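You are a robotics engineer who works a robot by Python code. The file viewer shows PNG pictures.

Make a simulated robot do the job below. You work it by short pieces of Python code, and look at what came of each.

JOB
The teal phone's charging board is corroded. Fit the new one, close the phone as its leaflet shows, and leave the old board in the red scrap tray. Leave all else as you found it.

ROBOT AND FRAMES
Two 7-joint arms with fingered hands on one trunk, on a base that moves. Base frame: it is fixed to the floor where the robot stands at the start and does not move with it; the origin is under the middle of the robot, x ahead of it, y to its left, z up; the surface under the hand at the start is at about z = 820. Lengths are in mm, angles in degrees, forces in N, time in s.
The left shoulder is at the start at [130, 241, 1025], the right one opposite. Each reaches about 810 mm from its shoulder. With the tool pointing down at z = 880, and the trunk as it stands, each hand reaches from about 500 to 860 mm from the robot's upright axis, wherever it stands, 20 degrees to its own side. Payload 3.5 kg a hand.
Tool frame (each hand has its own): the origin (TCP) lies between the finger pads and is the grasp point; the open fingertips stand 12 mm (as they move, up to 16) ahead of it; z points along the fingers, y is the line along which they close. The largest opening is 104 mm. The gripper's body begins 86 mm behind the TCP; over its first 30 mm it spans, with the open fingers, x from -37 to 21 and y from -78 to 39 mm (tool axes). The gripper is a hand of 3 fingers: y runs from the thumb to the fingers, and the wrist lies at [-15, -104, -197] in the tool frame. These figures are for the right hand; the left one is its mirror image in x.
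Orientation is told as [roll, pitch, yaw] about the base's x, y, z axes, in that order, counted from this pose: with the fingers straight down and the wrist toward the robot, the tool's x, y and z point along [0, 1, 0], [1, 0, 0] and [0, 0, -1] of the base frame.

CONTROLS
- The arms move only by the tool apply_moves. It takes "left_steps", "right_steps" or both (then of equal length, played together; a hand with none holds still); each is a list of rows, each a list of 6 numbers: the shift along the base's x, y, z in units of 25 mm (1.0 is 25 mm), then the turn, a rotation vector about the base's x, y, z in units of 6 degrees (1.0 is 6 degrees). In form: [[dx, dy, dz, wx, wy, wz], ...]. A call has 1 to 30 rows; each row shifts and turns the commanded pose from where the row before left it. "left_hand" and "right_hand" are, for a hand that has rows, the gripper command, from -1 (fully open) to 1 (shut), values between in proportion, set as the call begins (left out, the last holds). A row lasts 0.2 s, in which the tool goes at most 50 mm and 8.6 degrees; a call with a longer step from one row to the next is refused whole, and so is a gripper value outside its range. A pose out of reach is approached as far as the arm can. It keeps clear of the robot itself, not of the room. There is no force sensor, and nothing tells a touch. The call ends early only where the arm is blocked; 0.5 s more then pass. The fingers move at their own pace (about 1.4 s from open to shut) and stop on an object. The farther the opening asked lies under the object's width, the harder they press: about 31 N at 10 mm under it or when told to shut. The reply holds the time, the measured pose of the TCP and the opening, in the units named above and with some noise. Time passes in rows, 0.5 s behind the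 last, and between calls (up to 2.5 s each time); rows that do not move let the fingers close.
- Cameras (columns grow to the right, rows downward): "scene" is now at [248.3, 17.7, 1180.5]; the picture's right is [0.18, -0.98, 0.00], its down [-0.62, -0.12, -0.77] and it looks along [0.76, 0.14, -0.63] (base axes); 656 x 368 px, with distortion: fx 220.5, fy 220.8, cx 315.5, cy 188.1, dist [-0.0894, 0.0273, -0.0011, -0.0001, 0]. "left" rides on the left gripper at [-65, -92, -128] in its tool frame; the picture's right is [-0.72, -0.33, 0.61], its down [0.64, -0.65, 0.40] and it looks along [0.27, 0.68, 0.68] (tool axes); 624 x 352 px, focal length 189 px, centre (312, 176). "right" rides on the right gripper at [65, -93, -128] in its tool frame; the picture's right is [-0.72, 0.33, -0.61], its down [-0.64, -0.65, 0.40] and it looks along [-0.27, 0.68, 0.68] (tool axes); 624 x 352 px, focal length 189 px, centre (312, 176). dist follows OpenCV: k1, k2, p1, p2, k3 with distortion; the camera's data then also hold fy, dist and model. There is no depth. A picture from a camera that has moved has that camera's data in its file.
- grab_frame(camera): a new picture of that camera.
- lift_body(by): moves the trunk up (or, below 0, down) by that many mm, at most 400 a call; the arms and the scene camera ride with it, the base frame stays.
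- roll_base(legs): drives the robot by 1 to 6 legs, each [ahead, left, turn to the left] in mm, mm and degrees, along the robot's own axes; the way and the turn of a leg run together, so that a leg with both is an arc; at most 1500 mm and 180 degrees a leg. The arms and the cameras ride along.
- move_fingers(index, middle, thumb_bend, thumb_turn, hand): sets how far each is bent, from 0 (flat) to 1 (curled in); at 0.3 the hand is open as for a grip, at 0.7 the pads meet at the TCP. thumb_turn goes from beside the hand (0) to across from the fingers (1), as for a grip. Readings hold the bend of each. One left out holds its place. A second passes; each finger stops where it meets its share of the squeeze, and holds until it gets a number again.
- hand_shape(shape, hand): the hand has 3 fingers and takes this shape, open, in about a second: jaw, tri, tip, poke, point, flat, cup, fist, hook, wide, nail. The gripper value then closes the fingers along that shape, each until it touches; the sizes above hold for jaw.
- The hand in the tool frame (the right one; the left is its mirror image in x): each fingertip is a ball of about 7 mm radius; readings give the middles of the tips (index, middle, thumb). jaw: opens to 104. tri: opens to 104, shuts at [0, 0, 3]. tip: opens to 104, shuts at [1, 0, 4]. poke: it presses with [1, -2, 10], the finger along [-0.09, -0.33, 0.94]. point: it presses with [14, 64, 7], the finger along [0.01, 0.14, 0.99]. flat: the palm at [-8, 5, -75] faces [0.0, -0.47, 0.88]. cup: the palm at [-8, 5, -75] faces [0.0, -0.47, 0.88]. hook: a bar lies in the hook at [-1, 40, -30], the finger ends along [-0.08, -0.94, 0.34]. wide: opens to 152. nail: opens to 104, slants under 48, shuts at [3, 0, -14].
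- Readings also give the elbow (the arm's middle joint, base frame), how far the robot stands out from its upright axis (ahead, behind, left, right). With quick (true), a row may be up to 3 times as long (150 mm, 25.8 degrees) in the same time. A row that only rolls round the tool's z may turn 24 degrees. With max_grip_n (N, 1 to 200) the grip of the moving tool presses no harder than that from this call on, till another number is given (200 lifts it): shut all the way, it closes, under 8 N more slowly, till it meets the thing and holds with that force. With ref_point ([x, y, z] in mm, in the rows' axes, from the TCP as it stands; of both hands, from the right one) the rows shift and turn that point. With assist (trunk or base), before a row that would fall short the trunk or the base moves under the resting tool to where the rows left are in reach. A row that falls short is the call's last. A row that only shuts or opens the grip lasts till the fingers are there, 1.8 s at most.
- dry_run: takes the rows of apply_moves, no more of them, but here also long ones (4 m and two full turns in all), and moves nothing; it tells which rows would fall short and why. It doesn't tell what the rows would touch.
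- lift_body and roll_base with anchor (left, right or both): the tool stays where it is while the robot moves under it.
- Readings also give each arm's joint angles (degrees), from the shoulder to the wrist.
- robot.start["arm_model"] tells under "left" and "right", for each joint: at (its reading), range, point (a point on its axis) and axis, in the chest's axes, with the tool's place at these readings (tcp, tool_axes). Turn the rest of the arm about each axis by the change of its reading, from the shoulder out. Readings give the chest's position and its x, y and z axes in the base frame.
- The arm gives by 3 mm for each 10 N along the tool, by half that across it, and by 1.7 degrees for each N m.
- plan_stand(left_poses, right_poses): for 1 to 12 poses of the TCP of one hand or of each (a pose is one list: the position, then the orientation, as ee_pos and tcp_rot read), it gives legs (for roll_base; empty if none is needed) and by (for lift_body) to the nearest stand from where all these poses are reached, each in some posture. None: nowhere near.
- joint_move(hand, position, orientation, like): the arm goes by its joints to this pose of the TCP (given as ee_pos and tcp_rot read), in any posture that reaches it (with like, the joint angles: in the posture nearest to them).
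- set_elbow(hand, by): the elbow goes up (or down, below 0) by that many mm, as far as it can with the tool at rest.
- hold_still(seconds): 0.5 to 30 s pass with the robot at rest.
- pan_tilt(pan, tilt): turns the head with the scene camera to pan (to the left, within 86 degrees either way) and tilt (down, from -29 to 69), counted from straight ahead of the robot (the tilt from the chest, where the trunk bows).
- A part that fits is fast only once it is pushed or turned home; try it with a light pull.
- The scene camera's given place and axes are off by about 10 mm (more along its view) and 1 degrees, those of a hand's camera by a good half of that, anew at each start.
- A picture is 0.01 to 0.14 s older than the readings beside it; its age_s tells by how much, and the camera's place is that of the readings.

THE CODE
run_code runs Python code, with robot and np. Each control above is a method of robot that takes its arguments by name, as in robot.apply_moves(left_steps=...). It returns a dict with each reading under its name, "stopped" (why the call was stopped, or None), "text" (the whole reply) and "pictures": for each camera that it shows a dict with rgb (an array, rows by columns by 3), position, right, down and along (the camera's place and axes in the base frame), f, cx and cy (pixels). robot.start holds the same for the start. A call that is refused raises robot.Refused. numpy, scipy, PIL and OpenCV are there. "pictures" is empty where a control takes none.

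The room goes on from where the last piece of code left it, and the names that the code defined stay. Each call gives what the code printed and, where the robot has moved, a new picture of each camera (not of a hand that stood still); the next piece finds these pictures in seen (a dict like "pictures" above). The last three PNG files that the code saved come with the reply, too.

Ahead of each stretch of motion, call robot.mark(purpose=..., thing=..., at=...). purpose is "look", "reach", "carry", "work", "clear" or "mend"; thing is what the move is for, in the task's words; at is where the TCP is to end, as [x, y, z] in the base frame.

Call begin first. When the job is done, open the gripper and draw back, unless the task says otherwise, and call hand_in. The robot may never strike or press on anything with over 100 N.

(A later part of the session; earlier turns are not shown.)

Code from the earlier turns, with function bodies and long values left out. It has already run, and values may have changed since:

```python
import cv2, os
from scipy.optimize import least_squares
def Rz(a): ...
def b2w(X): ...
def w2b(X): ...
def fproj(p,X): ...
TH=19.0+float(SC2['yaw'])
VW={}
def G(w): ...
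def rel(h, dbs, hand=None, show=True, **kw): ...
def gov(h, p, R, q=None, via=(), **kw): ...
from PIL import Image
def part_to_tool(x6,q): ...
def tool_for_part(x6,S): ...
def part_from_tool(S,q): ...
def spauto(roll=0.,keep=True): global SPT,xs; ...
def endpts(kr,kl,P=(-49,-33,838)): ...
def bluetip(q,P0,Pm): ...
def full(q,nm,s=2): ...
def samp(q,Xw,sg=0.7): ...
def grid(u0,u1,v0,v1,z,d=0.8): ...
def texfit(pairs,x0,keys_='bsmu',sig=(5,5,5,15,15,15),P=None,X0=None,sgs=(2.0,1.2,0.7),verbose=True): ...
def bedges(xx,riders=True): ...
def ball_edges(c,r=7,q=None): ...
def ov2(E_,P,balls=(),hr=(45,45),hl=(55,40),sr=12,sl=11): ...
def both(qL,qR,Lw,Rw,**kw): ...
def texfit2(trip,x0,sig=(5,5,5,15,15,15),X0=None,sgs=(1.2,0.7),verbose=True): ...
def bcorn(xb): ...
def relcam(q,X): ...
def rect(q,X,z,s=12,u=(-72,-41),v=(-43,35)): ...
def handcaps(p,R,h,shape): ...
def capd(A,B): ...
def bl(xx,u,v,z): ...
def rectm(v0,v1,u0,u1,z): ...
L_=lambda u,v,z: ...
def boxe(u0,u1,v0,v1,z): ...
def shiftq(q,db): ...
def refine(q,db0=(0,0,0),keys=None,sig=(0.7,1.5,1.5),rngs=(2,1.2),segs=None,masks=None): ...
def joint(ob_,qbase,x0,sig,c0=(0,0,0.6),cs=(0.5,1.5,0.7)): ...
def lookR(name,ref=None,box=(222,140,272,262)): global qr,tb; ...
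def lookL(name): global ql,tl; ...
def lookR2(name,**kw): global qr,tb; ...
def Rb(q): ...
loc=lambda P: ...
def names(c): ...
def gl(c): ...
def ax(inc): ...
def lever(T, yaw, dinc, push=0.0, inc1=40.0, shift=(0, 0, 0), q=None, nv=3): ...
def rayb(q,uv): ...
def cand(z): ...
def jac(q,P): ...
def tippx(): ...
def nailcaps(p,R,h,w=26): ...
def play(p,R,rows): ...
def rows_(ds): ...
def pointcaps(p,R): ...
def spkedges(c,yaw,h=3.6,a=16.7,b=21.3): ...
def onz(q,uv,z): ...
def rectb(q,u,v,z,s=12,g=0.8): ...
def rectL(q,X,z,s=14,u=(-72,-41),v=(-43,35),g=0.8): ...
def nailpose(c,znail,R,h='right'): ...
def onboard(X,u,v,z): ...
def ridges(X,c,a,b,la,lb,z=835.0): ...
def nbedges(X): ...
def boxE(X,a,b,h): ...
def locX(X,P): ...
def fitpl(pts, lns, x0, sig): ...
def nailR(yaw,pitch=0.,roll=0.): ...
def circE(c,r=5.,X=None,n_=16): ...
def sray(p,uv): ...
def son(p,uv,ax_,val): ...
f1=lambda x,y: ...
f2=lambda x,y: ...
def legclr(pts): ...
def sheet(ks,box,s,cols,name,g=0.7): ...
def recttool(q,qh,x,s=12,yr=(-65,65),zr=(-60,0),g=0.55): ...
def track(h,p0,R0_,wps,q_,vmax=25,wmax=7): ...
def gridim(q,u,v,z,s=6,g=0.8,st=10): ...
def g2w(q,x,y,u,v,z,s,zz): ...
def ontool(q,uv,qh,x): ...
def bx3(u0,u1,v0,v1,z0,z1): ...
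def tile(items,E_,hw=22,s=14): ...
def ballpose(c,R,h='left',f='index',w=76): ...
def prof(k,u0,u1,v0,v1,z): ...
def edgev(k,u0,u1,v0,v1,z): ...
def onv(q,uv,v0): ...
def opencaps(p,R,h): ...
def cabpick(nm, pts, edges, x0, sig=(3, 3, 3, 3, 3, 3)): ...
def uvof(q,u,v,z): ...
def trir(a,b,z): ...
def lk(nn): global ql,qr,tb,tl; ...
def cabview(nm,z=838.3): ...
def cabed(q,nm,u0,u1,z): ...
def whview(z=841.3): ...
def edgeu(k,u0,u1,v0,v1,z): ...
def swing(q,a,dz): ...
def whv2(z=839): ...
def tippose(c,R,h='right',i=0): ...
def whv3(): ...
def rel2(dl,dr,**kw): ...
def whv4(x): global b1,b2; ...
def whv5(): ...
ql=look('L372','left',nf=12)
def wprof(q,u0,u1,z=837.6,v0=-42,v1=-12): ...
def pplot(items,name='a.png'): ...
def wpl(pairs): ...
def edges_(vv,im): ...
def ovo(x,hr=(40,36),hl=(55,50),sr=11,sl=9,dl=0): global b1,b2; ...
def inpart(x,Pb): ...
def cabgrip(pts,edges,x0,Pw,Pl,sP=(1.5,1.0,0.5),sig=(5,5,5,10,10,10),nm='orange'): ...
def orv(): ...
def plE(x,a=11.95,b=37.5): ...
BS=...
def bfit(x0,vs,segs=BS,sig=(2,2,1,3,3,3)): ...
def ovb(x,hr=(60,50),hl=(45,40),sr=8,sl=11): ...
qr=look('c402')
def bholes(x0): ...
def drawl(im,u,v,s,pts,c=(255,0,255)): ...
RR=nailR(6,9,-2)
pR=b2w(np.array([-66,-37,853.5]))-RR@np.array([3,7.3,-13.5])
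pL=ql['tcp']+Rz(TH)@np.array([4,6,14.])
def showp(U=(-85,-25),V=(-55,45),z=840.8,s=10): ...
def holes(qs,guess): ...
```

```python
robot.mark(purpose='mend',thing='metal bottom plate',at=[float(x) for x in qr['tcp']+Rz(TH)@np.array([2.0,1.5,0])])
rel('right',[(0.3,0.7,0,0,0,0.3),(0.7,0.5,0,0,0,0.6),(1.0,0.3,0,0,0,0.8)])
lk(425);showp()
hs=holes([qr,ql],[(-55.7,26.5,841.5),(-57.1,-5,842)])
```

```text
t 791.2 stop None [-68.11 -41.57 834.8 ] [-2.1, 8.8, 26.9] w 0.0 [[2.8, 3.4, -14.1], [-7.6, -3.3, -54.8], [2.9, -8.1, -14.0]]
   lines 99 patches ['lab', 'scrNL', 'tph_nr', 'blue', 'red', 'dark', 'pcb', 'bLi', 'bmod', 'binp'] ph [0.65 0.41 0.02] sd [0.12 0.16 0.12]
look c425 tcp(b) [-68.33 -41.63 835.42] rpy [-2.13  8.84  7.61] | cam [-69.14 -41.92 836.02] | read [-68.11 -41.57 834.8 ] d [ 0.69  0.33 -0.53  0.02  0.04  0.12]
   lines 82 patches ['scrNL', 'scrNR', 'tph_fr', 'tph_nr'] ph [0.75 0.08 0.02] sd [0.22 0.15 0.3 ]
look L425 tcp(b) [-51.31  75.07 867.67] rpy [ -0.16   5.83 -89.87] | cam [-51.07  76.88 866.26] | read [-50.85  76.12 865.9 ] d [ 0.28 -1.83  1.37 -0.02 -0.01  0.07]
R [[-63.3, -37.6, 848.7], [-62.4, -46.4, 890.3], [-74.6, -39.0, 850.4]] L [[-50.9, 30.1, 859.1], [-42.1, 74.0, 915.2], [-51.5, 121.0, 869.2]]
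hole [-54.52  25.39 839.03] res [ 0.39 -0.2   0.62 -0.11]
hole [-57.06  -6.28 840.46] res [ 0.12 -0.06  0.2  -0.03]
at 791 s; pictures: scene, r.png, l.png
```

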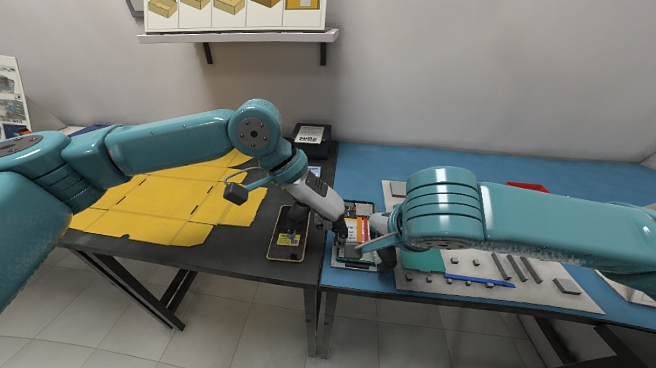

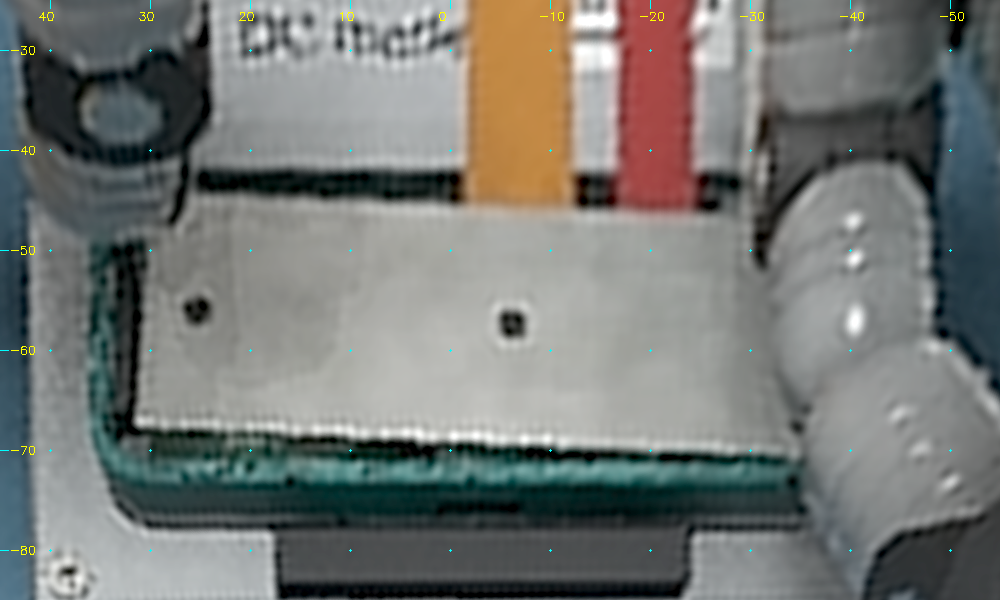

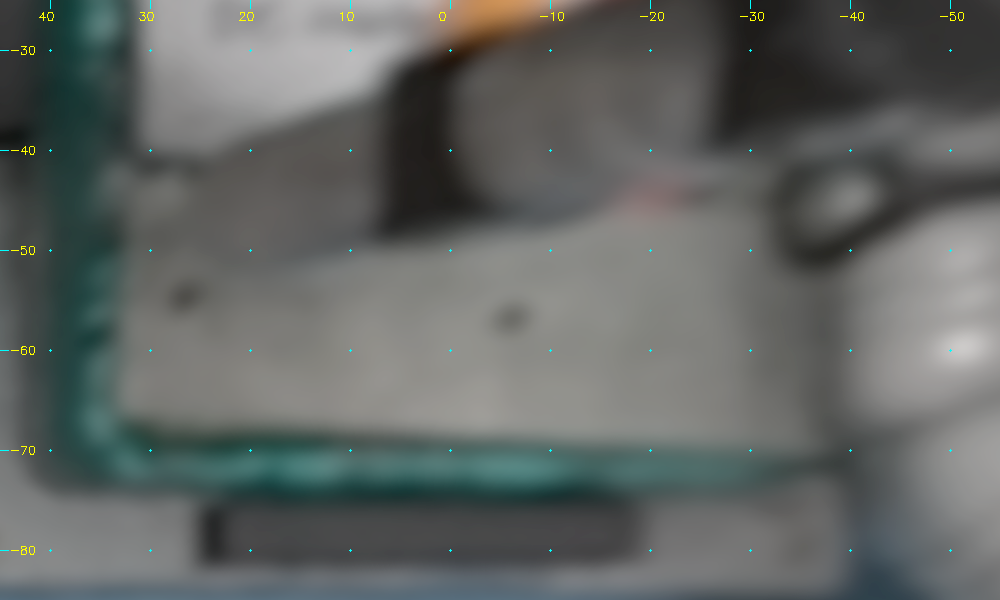

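```python
RR=nailR(6,13,-2)
off=np.array([2.2,17.3,-13.7])
pR=b2w(np.array([-60,-31,851.5]))-RR@off
print(capd(nailcaps(pR,RR,'right',20),opencaps(ql['tcp'],ql['Rt'],'left')),capd(nailcaps(pR-[0,0,6],RR,'right',20),opencaps(ql['tcp'],ql['Rt'],'left')))
robot.mark(purpose='mend',thing='metal bottom plate',at=[float(x) for x in pR])
rel('right',[(0,0,3),(0,0,3)],show=False)
q0=dict(tcp=qr['tcp']+[0,0,5.],Rt=qr['Rt'])
gov('right',pR+[0,0,1.],RR,q0,vmax=8,wmax=2.5,hand=G(20))
lk(426);showp()
hs=holes([qr,ql],[(-54.5,25.4,839),(-57.1,-6.3,840.5)])
```

```text
(np.float64(13.1), 2, 2) (np.float64(11.2), 2, 2)
t 793.1 [-79.05 -36.79 842.8 ] [-1.9, 13.1, 25.5] w 18.8 [[3.1, 17.4, -12.9], [-8.9, -4.1, -48.9], [3.3, -16.0, -14.7]] [0.72, 0.93, 0.5, 1.0]
   lines 104 patches ['lab', 'lab2', 'scrNL', 'tph_fr', 'tph_nr', 'blue', 'red', 'dark', 'pcb'] ph [0.56 0.28 0.  ] sd [0.14 0.16 0.15]
look c426 tcp(b) [-79.89 -36.19 844.16] rpy [-1.89 12.99  6.26] | cam [-80.38 -35.63 843.67] | read [-79.05 -36.79 842.8 ] d [ 0.52 -0.37  0.42 -0.02 -0.04  0.04]
   lines 75 patches ['scrNL', 'scrNR', 'tph_fr', 'tph_nr'] ph [0.75 0.08 0.02] sd [0.21 0.15 0.27]
look L426 tcp(b) [-51.32  74.97 867.57] rpy [ -0.16   5.83 -89.88] | cam [-51.02  76.75 866.26] | read [-50.88  76.03 865.9 ] d [ 0.21 -1.82  1.27 -0.03 -0.01  0.06]
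R [[-60.6, -30.5, 852.7], [-72.1, -42.7, 893.0], [-92.5, -33.8, 862.0]] L [[-50.9, 30.0, 859.0], [-42.1, 73.9, 915.1], [-51.5, 120.9, 869.1]]
hole [-54.53  25.49 838.94] res [ 0.42 -0.24  0.63 -0.14]
hole [-57.21  -6.22 840.63] res [ 0.06 -0.04  0.1  -0.02]
at 793 s; pictures: scene, right, r.png, l.png
```

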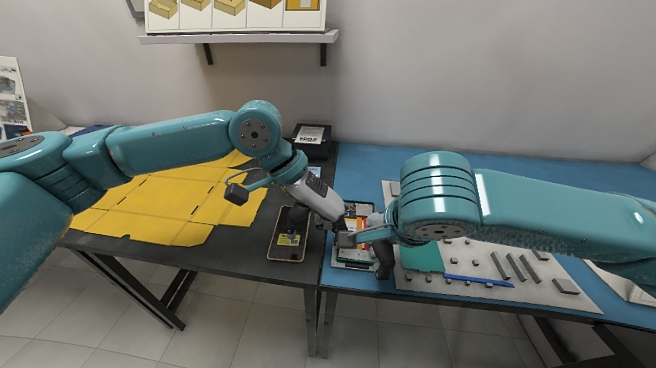

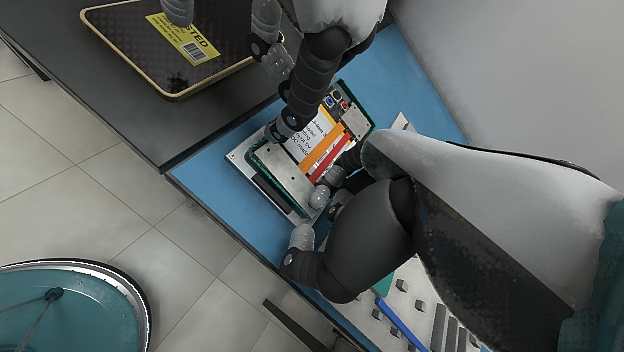

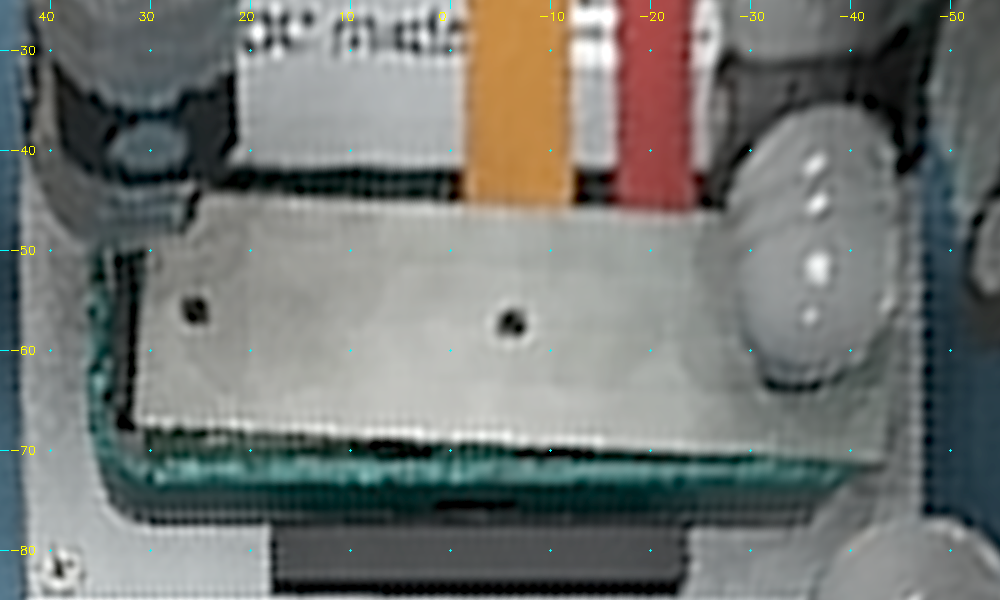

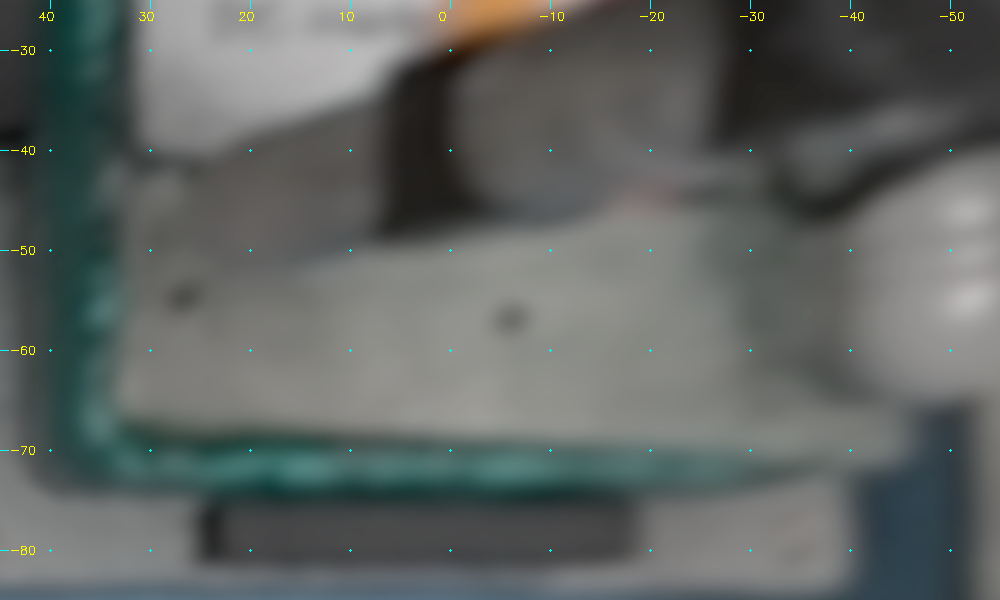

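```python
robot.mark(purpose='mend',thing='metal bottom plate',at=[float(x) for x in qr['tcp']+Rz(TH)@np.array([3.5,2.1,-6.3])])
rel('right',[(0,0,-2.5),(0,0,-2.3),(0,0,-1.5),(0,0,0),(0.9,0.6,0,0,0,0.75),(0.9,0.5,0,0,0,0.75),(0.9,0.5,0,0,0,0.75),(0.8,0.5,0,0,0,0.75)])
lk(427);showp()
hs=holes([qr,ql],[(-54.7,27,839),(-56.2,-4.7,839.8)])
```

```text
t 795.0 stop None [-75.43 -33.71 837.6 ] [-2.0, 13.0, 28.3] w 19.3 [[2.2, 17.6, -14.1], [-9.0, -4.0, -47.1], [3.0, -18.3, -14.8]]
   lines 94 patches ['lab', 'lab2', 'scrNL', 'tph_nr', 'blue', 'red', 'dark', 'pcb', 'bLi', 'binp'] ph [0.72 0.41 0.02] sd [0.13 0.13 0.12]
look c427 tcp(b) [-75.66 -33.94 838.39] rpy [-1.85 12.86  9.1 ] | cam [-75.92 -33.38 837.94] | read [-75.43 -33.71 837.6 ] d [ 0.49 -0.67  0.54  0.05  0.05  0.08]
   lines 74 patches ['scrNL', 'scrNR', 'tph_fr', 'tph_nr'] ph [0.75 0.08 0.02] sd [0.21 0.15 0.27]
look L427 tcp(b) [-51.39  75.01 867.52] rpy [ -0.17   5.83 -89.87] | cam [-51.08  76.89 866.15] | read [-50.85  76.12 865.9 ] d [ 0.25 -1.9   1.33 -0.03 -0.01  0.06]
R [[-56.1, -28.1, 848.1], [-67.9, -40.3, 885.5], [-90.6, -32.8, 856.8]] L [[-51.0, 30.1, 858.9], [-42.1, 73.9, 915.0], [-51.6, 121.0, 869.1]]
hole [-53.47  25.28 837.86] res [ 0.32 -0.16  0.47 -0.1 ]
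hole [-55.82  -6.4  840.11] res [ 0.17 -0.08  0.26 -0.04]
at 795 s; pictures: scene, right, r.png, l.png
```

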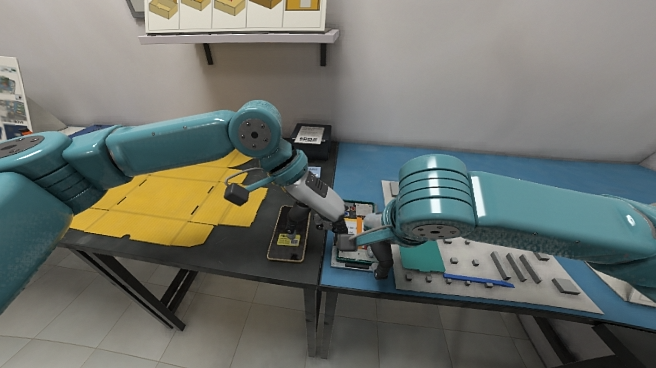

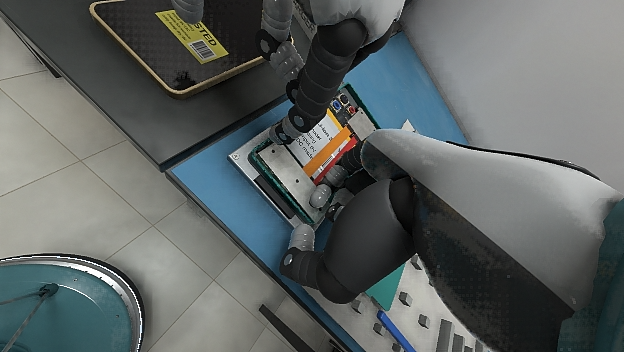

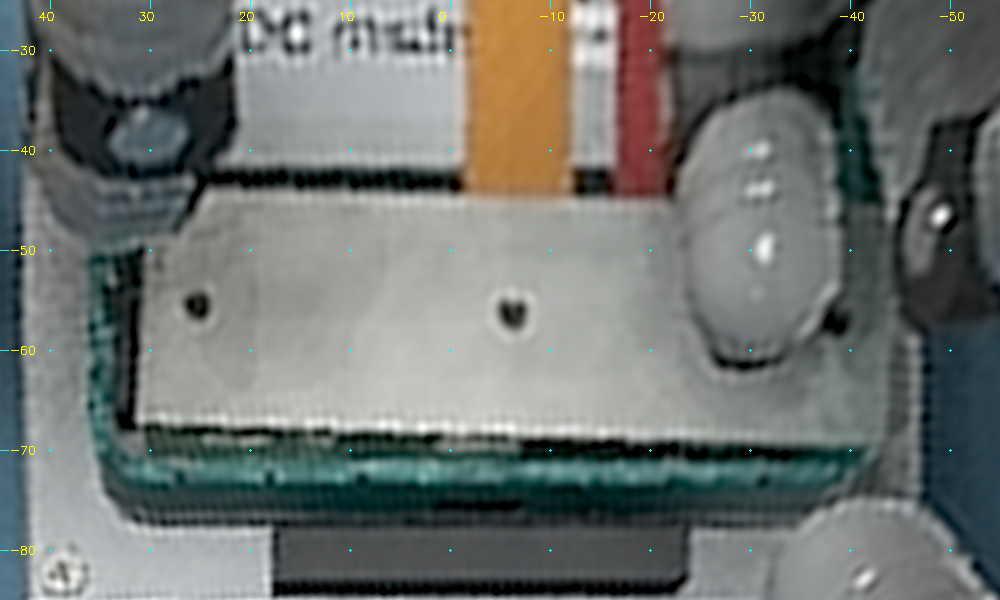

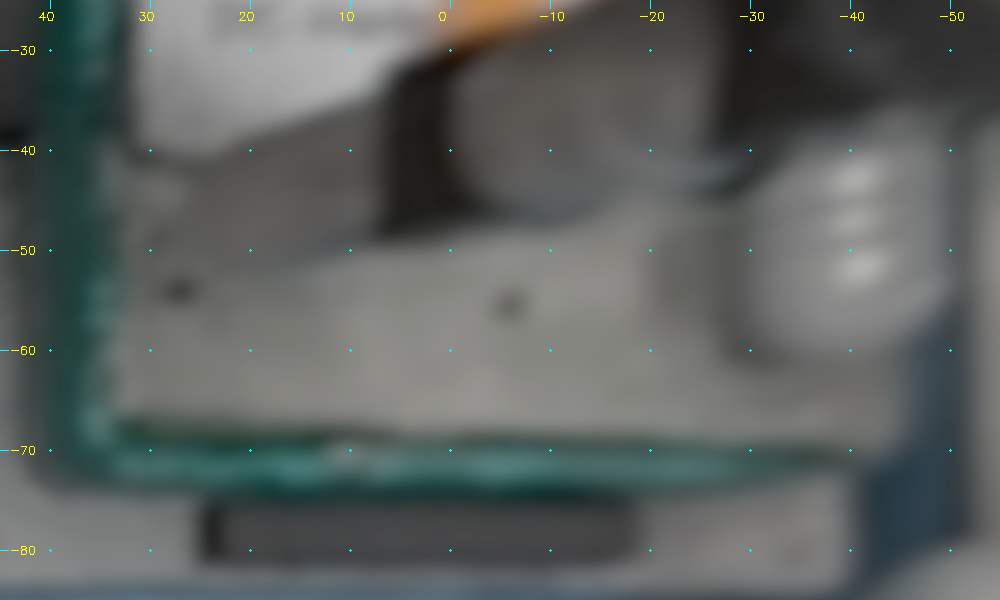

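```python
RR=nailR(25,11,0)
off=np.array([2.6,17.5,-13.6])
pR=b2w(np.array([-58,-46.6,852.5]))-RR@off
print(capd(nailcaps(pR,RR,'right',20),opencaps(ql['tcp'],ql['Rt'],'left')))
gov('right',pR+[0,0,1.5],RR,qr,via=[(qr['tcp']+[0,0,6.5],qr['Rt'])],vmax=6,wmax=5,mark=('mend','metal bottom plate'))
lk(428);showp()
hs=holes([qr,ql],[(-53.5,25.3,838),(-55.8,-6.4,840.1),(-58.2,-38,842)])
```

```text
(np.float64(18.7), 2, 2)
t 796.8 [-76.15 -57.61 842.7 ] [-0.1, 10.9, 44.2] w 19.3 [[2.1, 17.7, -13.0], [-9.0, -4.0, -47.1], [3.0, -18.3, -14.8]] [0.72, 0.93, 0.5, 1.0]
   lines 107 patches ['lab', 'lab2', 'scrNL', 'scrNR', 'tph_nr', 'blue', 'red', 'dark', 'pcb', 'bLi', 'bmod', 'binp'] ph [0.55 0.36 0.01] sd [0.13 0.14 0.12]
look c428 tcp(b) [-75.83 -57.58 843.42] rpy [-0.07 10.98 24.98] | cam [-75.36 -57.2  843.56] | read [-76.15 -57.61 842.7 ] d [-0.3  -0.53 -0.13 -0.    0.    0.01]
   lines 77 patches ['scrNL', 'scrNR', 'tph_fr', 'tph_nr'] ph [0.75 0.08 0.02] sd [0.21 0.17 0.27]
look L428 tcp(b) [-51.27  75.   867.04] rpy [ -0.13   5.82 -89.87] | cam [-50.99  76.86 866.15] | read [-50.81  76.22 865.8 ] d [ 0.18 -1.87  0.79 -0.02 -0.06  0.05]
R [[-58.7, -47.3, 852.8], [-67.5, -63.6, 890.4], [-90.8, -61.2, 861.4]] L [[-50.9, 30.0, 858.4], [-42.1, 73.9, 914.5], [-51.5, 121.0, 868.6]]
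hole [-51.29  27.88 831.39] res [-1.67  0.43 -2.05  0.46]
hole [-55.76  -6.5  839.87] res [ 0.1  -0.03  0.14 -0.03]
hole [-60.88 -38.15 847.82] res [ 0.99 -0.26  1.52 -0.25]
at 797 s; pictures: scene, right, r.png, l.png
```

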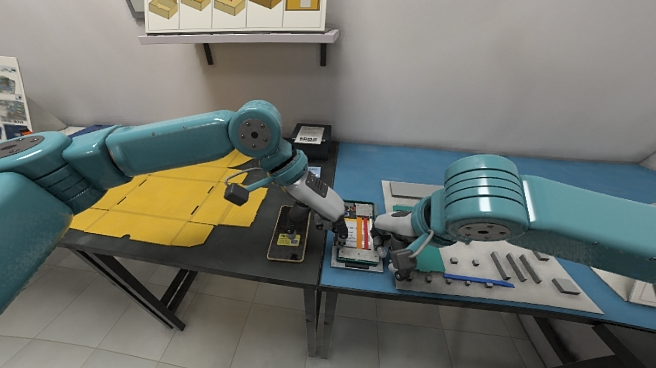

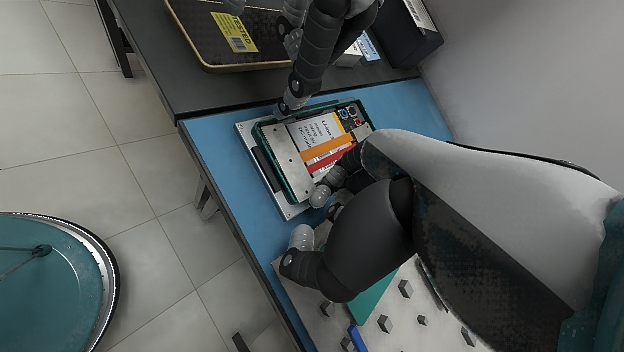

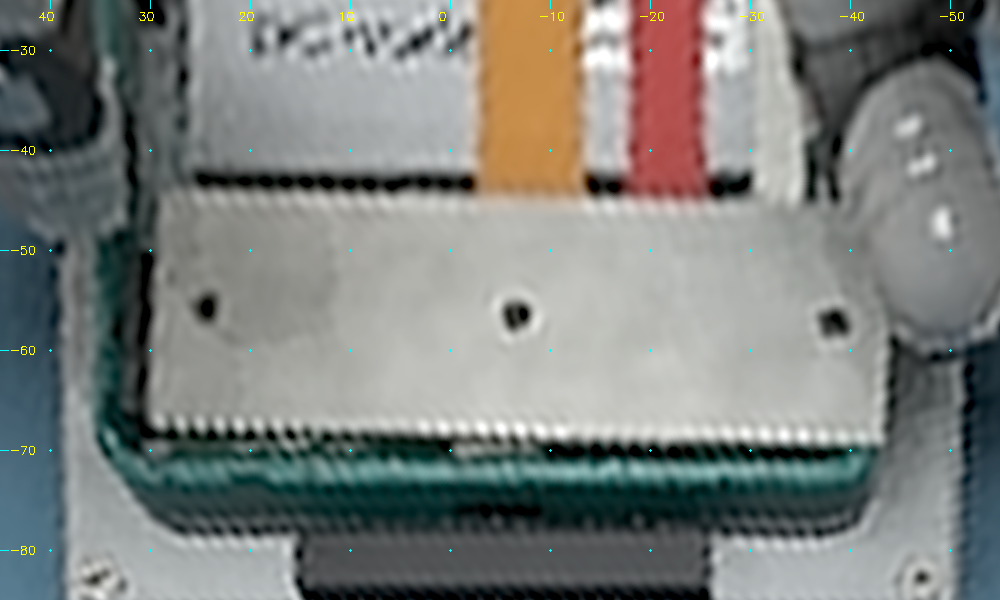

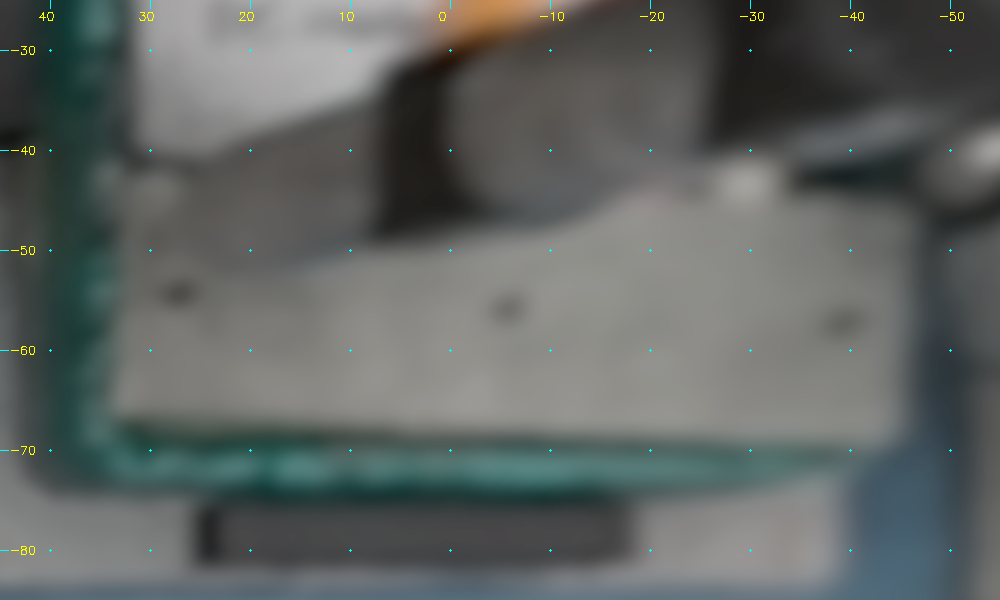

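```python
robot.mark(purpose='mend',thing='metal bottom plate',at=[float(x) for x in qr['tcp']+Rz(TH)@np.array([0,3,-6.])])
rel('right',[(0,0.5,-2.5),(0,0.3,-2.0),(0,0,-1.4),(0,0,0),(0,0.7,0),(0,0.7,0),(0,0.7,0)])
lk(429);showp()
hs=holes([qr,ql],[(-53.5,27,841.5),(-55.8,-4.8,842)])
```

```text
t 798.7 stop None [-74.56 -54.25 836.7 ] [-0.1, 10.9, 44.2] w 19.6 [[3.4, 17.2, -14.3], [-9.0, -4.0, -47.1], [3.0, -18.3, -14.8]]
   lines 104 patches ['lab', 'lab2', 'scrNL', 'scrNR', 'tph_nr', 'blue', 'dark', 'bLi', 'bmod', 'binp'] ph [0.48 0.6  0.01] sd [0.13 0.17 0.12]
look c429 tcp(b) [-74.86 -53.69 837.62] rpy [-0.09 10.97 24.9 ] | cam [-75.01 -53.23 837.77] | read [-74.56 -54.25 836.7 ] d [ 0.29 -0.47 -0.16  0.02 -0.    0.03]
   lines 79 patches ['scrNL', 'scrNR', 'tph_fr', 'tph_nr'] ph [0.75 0.08 0.02] sd [0.21 0.16 0.27]
look L429 tcp(b) [-51.39  74.99 867.27] rpy [ -0.15   5.82 -89.86] | cam [-51.08  76.89 866.15] | read [-50.85  76.12 865.8 ] d [ 0.19 -1.93  1.04 -0.03 -0.03  0.07]
R [[-58.5, -42.3, 848.4], [-66.5, -59.7, 884.6], [-89.9, -57.3, 855.6]] L [[-51.0, 30.0, 858.7], [-42.2, 73.9, 914.8], [-51.6, 121.0, 868.8]]
hole [-53.79  25.57 838.44] res [ 0.3  -0.07  0.38 -0.07]
hole [-55.84  -6.22 840.03] res [ 0.24 -0.06  0.34 -0.06]
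at 799 s; pictures: scene, right, r.png, l.png
```

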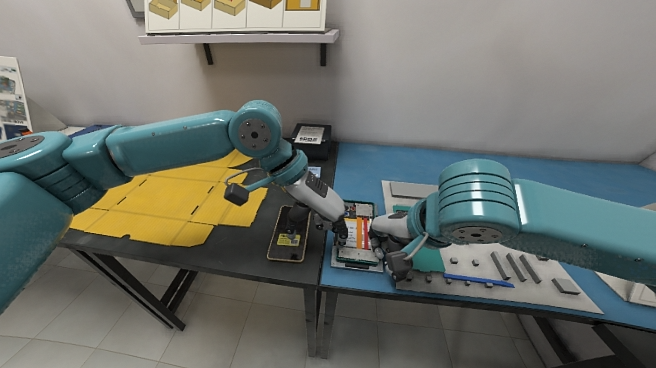

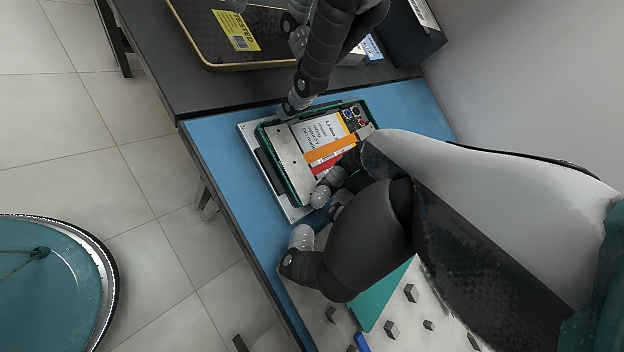

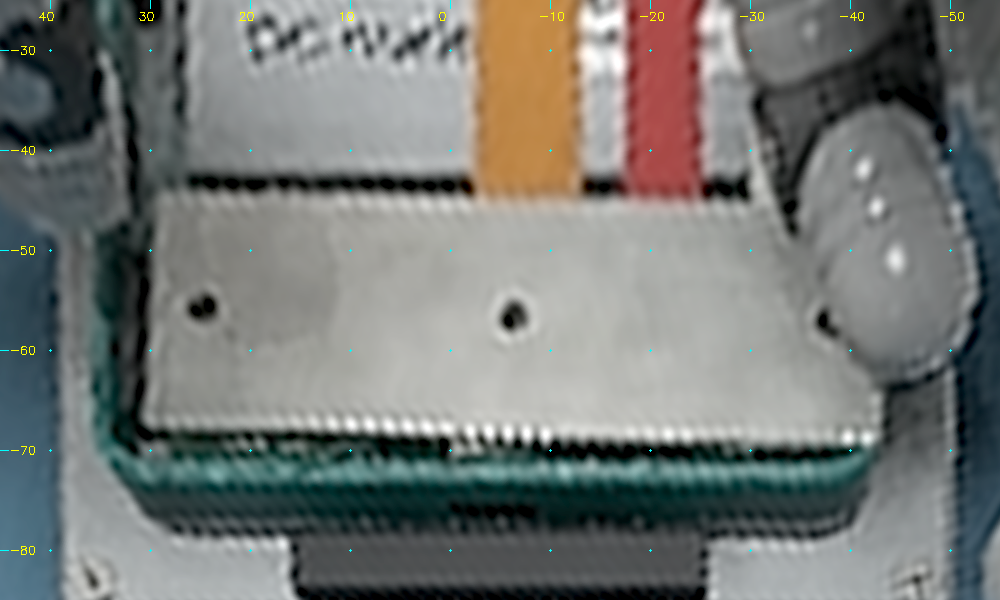

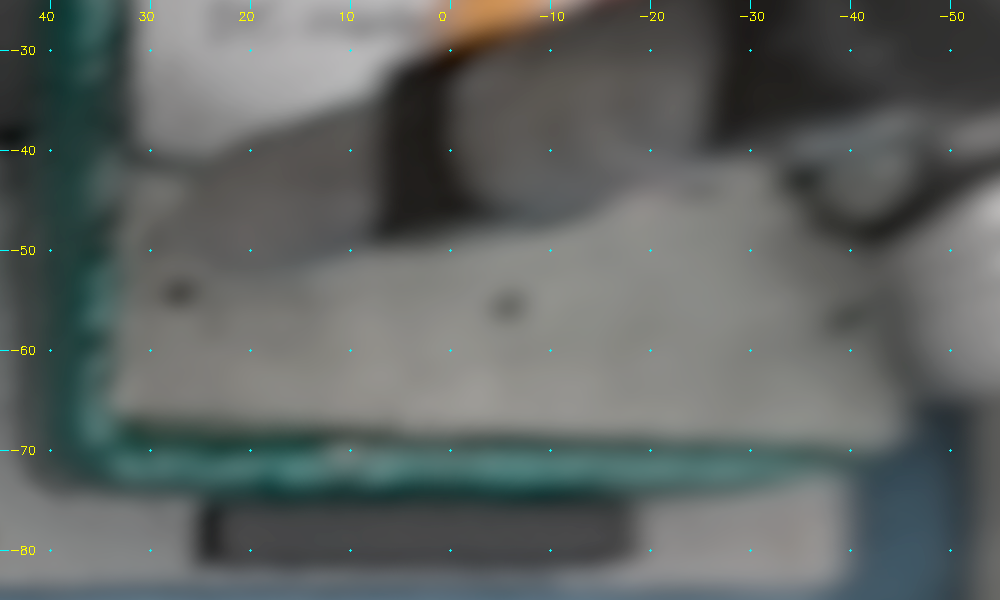

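```python
robot.mark(purpose='mend',thing='metal bottom plate',at=[float(x) for x in qr['tcp']+Rz(TH)@np.array([-0.5,-3,0])])
rel('right',[(-0.2,-1.0,0),(-0.2,-1.0,0),(-0.1,-1.0,0)])
lk(430);showp()
hs=holes([qr,ql],[(-54,24.5,841),(-56,-7.2,841.5)])
```

```text
t 799.4 stop None [-75.51 -56.67 837.1 ] [-0.1, 10.8, 44.2] w 20.0 [[3.4, 17.2, -14.3], [-9.0, -4.0, -47.1], [3.0, -18.3, -14.8]]
   lines 107 patches ['lab', 'scrNL', 'scrNR', 'tph_nr', 'blue', 'dark', 'pcb', 'bLi', 'bmod', 'binp'] ph [ 0.48  0.47 -0.02] sd [0.12 0.15 0.11]
look c430 tcp(b) [-75.56 -56.59 837.2 ] rpy [-0.12 11.03 24.88] | cam [-74.91 -57.27 835.85] | read [-75.51 -56.67 837.1 ] d [-0.84  0.27  1.36  0.04 -0.    0.04]
   lines 80 patches ['scrNL', 'scrNR', 'tph_fr', 'tph_nr'] ph [0.75 0.08 0.02] sd [0.21 0.16 0.28]
look L430 tcp(b) [-51.35  75.06 867.16] rpy [ -0.14   5.81 -89.87] | cam [-51.06  76.97 866.16] | read [-50.91  76.25 865.9 ] d [ 0.19 -1.91  0.91 -0.03 -0.05  0.06]
R [[-59.2, -45.2, 847.9], [-67.2, -62.5, 884.2], [-90.6, -60.2, 855.2]] L [[-51.0, 30.1, 858.6], [-42.1, 74.0, 914.7], [-51.6, 121.0, 868.7]]
hole [-54.19  24.99 838.49] res [ 0.37 -0.09  0.48 -0.09]
hole [-56.04  -6.76 840.  ] res [ 0.16 -0.04  0.23 -0.04]
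at 800 s; pictures: scene, right, r.png, l.png
```

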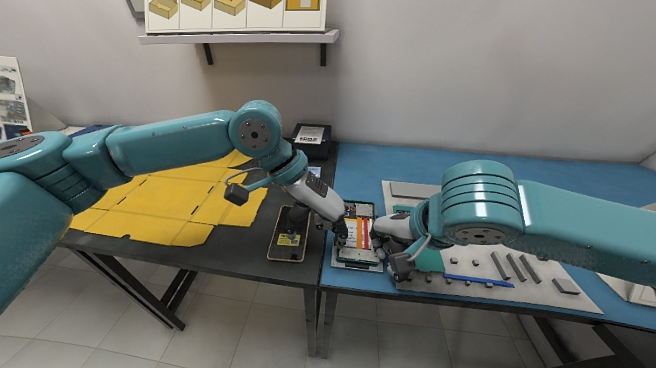

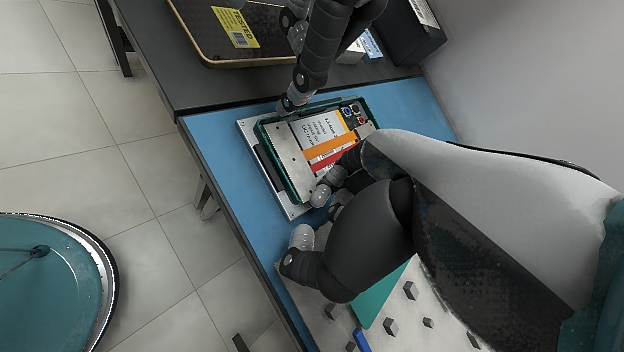

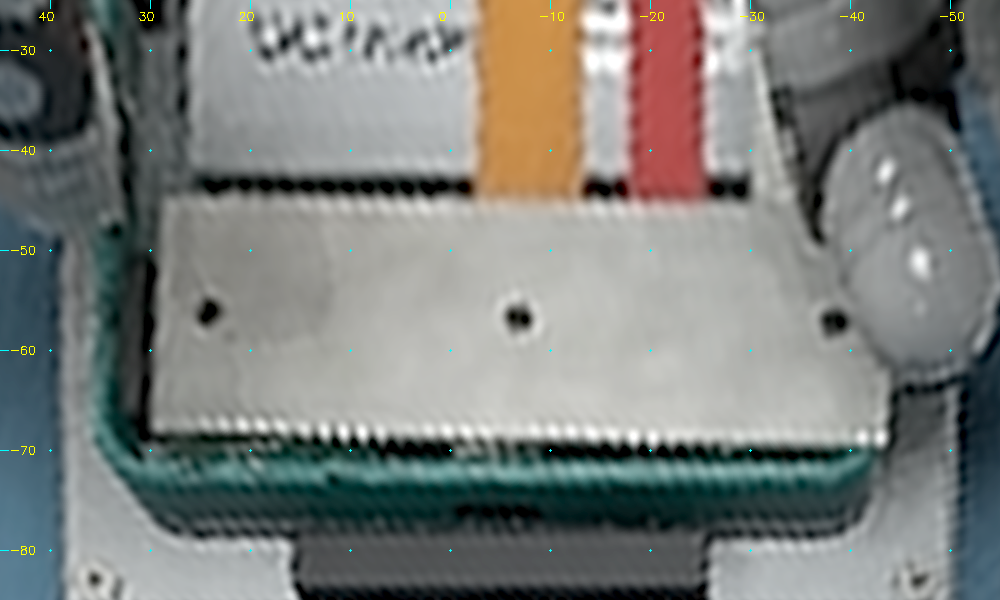

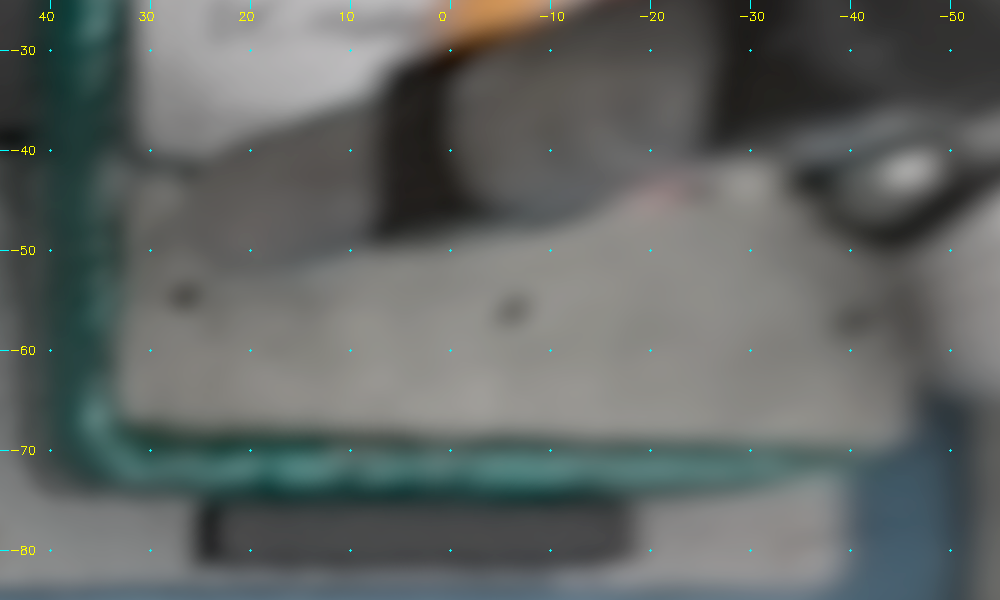

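```python
robot.mark(purpose='mend',thing='metal bottom plate',at=[float(x) for x in qr['tcp']+Rz(TH)@np.array([0,-0.5,-2.2])])
rel('right',[(0,-0.3,-1.1),(0,-0.2,-1.1)])
lk(431);showp()
hs=holes([qr,ql],[(-54.3,24.7,841),(-56,-7.0,841.5)])
```

```text
t 800.3 stop None [-74.29 -57.73 837.9 ] [-0.1, 10.8, 44.2] w 19.5 [[2.1, 17.3, -13.2], [-9.0, -4.0, -47.1], [3.0, -18.3, -14.8]]
   lines 108 patches ['lab', 'scrNL', 'scrNR', 'tph_nr', 'blue', 'dark', 'pcb', 'bLi', 'bmod', 'binp'] ph [0.45 0.41 0.02] sd [0.12 0.14 0.11]
look c431 tcp(b) [-75.4  -57.18 837.29] rpy [-0.1  10.79 24.93] | cam [-74.59 -56.26 837.34] | read [-74.29 -57.73 837.9 ] d [-0.43 -1.1  -0.04 -0.02  0.01  0.02]
   lines 81 patches ['scrNL', 'scrNR', 'tph_fr', 'tph_nr'] ph [0.75 0.08 0.02] sd [0.21 0.16 0.29]
look L431 tcp(b) [-51.43  75.1  867.43] rpy [ -0.13   5.8  -89.87] | cam [-51.14  76.9  866.28] | read [-50.91  76.25 866.  ] d [ 0.17 -1.8   1.05 -0.03 -0.05  0.06]
R [[-58.6, -47.1, 847.0], [-67.2, -63.2, 884.3], [-90.5, -60.8, 855.2]] L [[-51.0, 30.1, 858.8], [-42.2, 74.0, 914.9], [-51.6, 121.1, 869.0]]
hole [-52.18  27.09 836.68] res [-1.22  0.3  -1.56  0.3 ]
hole [-56.18  -6.94 841.98] res [ 0.15 -0.04  0.21 -0.03]
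at 800 s; pictures: scene, r.png, l.png
```

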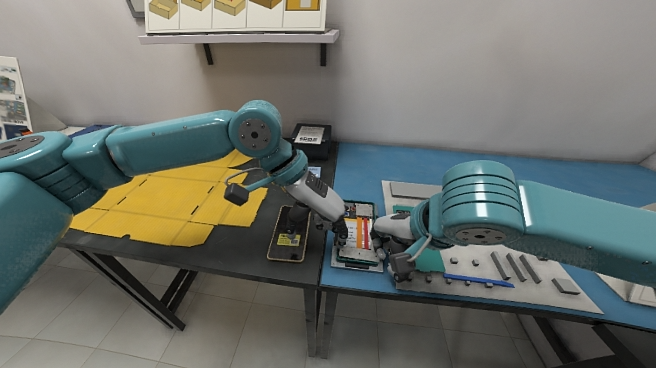

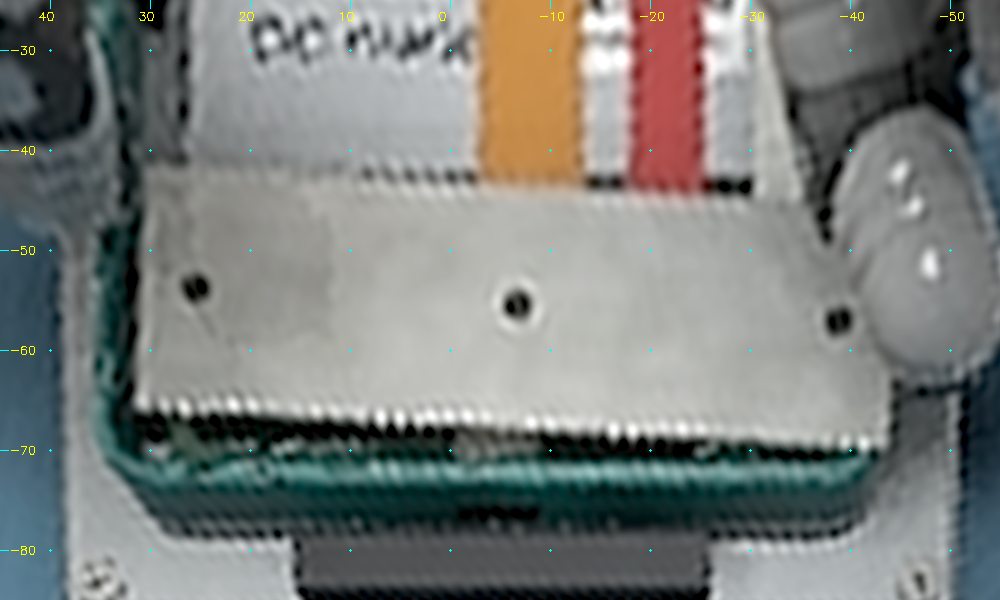

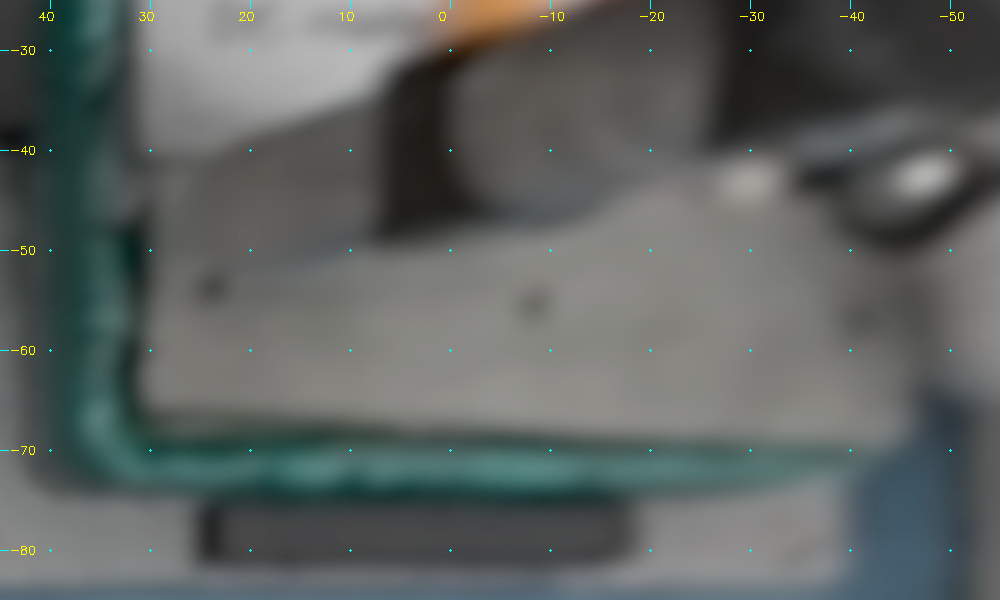

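```python
robot.mark(purpose='mend',thing='metal bottom plate',at=[float(x) for x in qr['tcp']+Rz(TH)@np.array([-1.2,2.6,0])])
rel('right',[(-0.4,0.7,0),(-0.3,0.7,0),(-0.3,0.6,0),(-0.2,0.6,0)])
lk(432);showp()
hs=holes([qr,ql],[(-55.3,27,841),(-57,-5,841.5)])
```

```text
t 801.3 stop None [-76.22 -57.49 836.1 ] [-0.1, 10.6, 44.0] w 19.6 [[2.1, 17.3, -13.2], [-9.0, -4.0, -47.1], [3.0, -18.3, -14.8]]
   lines 107 patches ['lab', 'scrNL', 'scrNR', 'tph_nr', 'blue', 'dark', 'bLi', 'bmod', 'binp'] ph [0.43 0.51 0.01] sd [0.12 0.15 0.11]
look c432 tcp(b) [-75.51 -56.5  837.09] rpy [-0.13 10.63 24.76] | cam [-75.95 -56.56 837.04] | read [-76.22 -57.49 836.1 ] d [ 0.4   0.26  0.06 -0.04  0.01  0.04]
   lines 79 patches ['scrNL', 'scrNR', 'tph_fr', 'tph_nr'] ph [0.75 0.08 0.02] sd [0.21 0.16 0.29]
look L432 tcp(b) [-51.48  74.86 867.27] rpy [ -0.13   5.81 -89.88] | cam [-51.23  76.74 866.25] | read [-51.01  75.96 865.9 ] d [ 0.21 -1.85  0.91 -0.03 -0.05  0.05]
R [[-58.8, -46.4, 846.9], [-67.5, -62.6, 884.1], [-90.6, -60.1, 855.0]] L [[-51.1, 29.9, 858.7], [-42.3, 73.8, 914.8], [-51.7, 120.8, 868.8]]
hole [-53.19  27.61 836.2 ] res [-2.28  0.55 -2.92  0.56]
hole [-56.14  -6.41 841.73] res [ 0.1  -0.02  0.14 -0.02]
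at 801 s; pictures: scene, r.png, l.png
```

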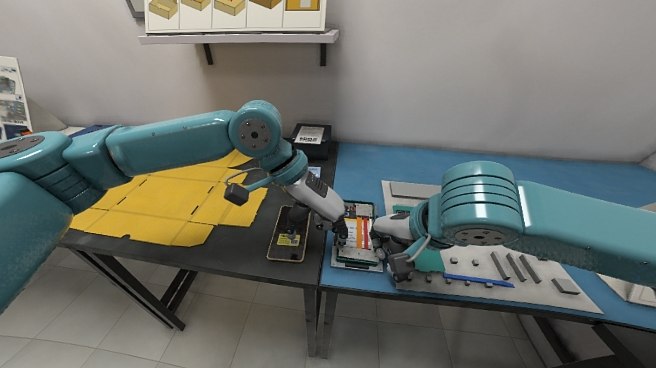

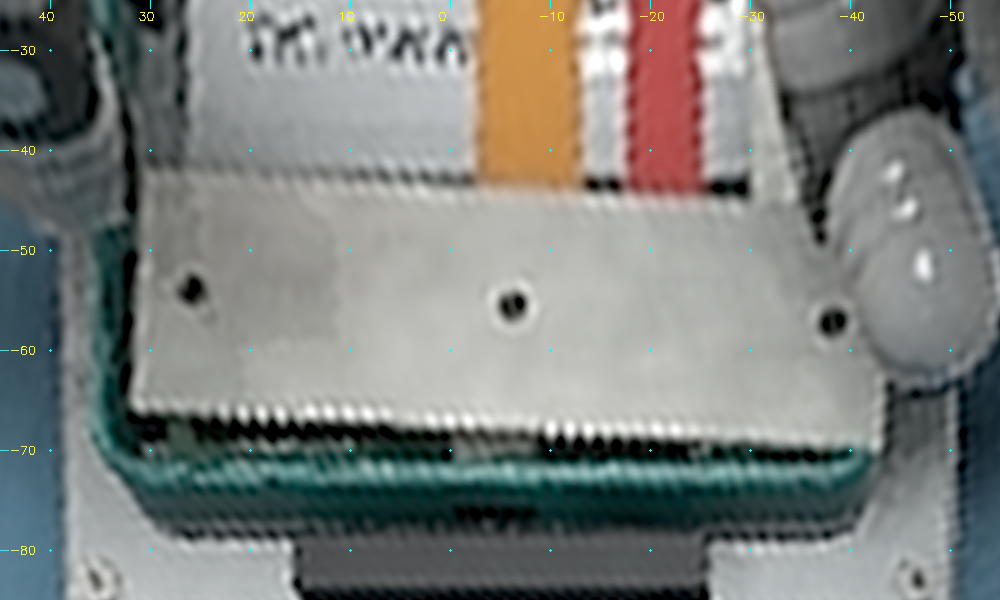

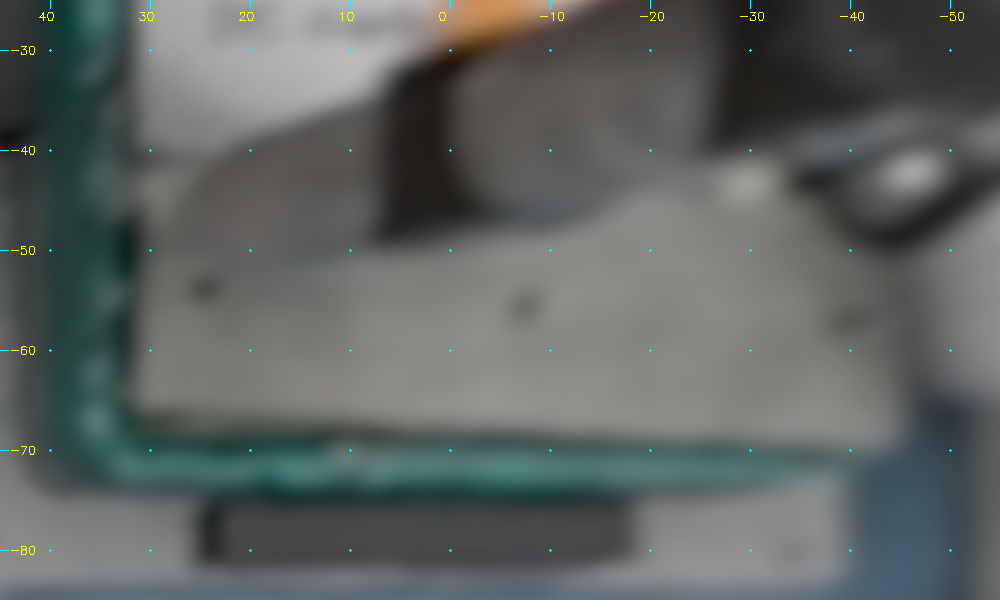

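```python
robot.mark(purpose='mend',thing='metal bottom plate',at=[float(x) for x in qr['tcp']+Rz(TH)@np.array([-0.4,1.8,0])])
rel('right',[(-0.2,0.6,0.1),(-0.1,0.6,0.1),(-0.1,0.6,0.1)])
lk(433);showp()
hs=holes([qr,ql],[(-56.5,-5,841.5)])
```

```text
t 802.3 stop None [-76.98 -53.3  837.2 ] [-0.1, 10.7, 44.1] w 19.6 [[1.8, 18.7, -12.5], [-9.0, -4.0, -47.1], [3.0, -18.3, -14.8]]
   lines 103 patches ['lab', 'lab2', 'scrNL', 'scrNR', 'tph_nr', 'blue', 'dark', 'bLi', 'bmod', 'binp'] ph [0.56 0.46 0.04] sd [0.12 0.16 0.12]
look c433 tcp(b) [-77.07 -53.34 836.76] rpy [-0.11 10.65 24.88] | cam [-76.09 -53.24 837.29] | read [-76.98 -53.3  837.2 ] d [-0.74 -0.57 -0.44  0.03  0.06  0.05]
   lines 80 patches ['scrNL', 'scrNR', 'tph_fr', 'tph_nr'] ph [0.75 0.08 0.02] sd [0.22 0.16 0.27]
look L433 tcp(b) [-51.46  75.22 867.49] rpy [ -0.15   5.81 -89.87] | cam [-51.13  77.02 866.16] | read [-50.91  76.25 865.9 ] d [ 0.16 -1.8   1.25 -0.04 -0.03  0.06]
R [[-59.1, -43.0, 845.6], [-69.0, -59.4, 883.8], [-92.2, -57.0, 854.7]] L [[-51.1, 30.3, 858.9], [-42.2, 74.1, 915.0], [-51.7, 121.2, 869.1]]
hole [-56.96  -3.69 839.  ] res [ 0.15 -0.03  0.21 -0.03]
at 802 s; pictures: scene, r.png, l.png
```

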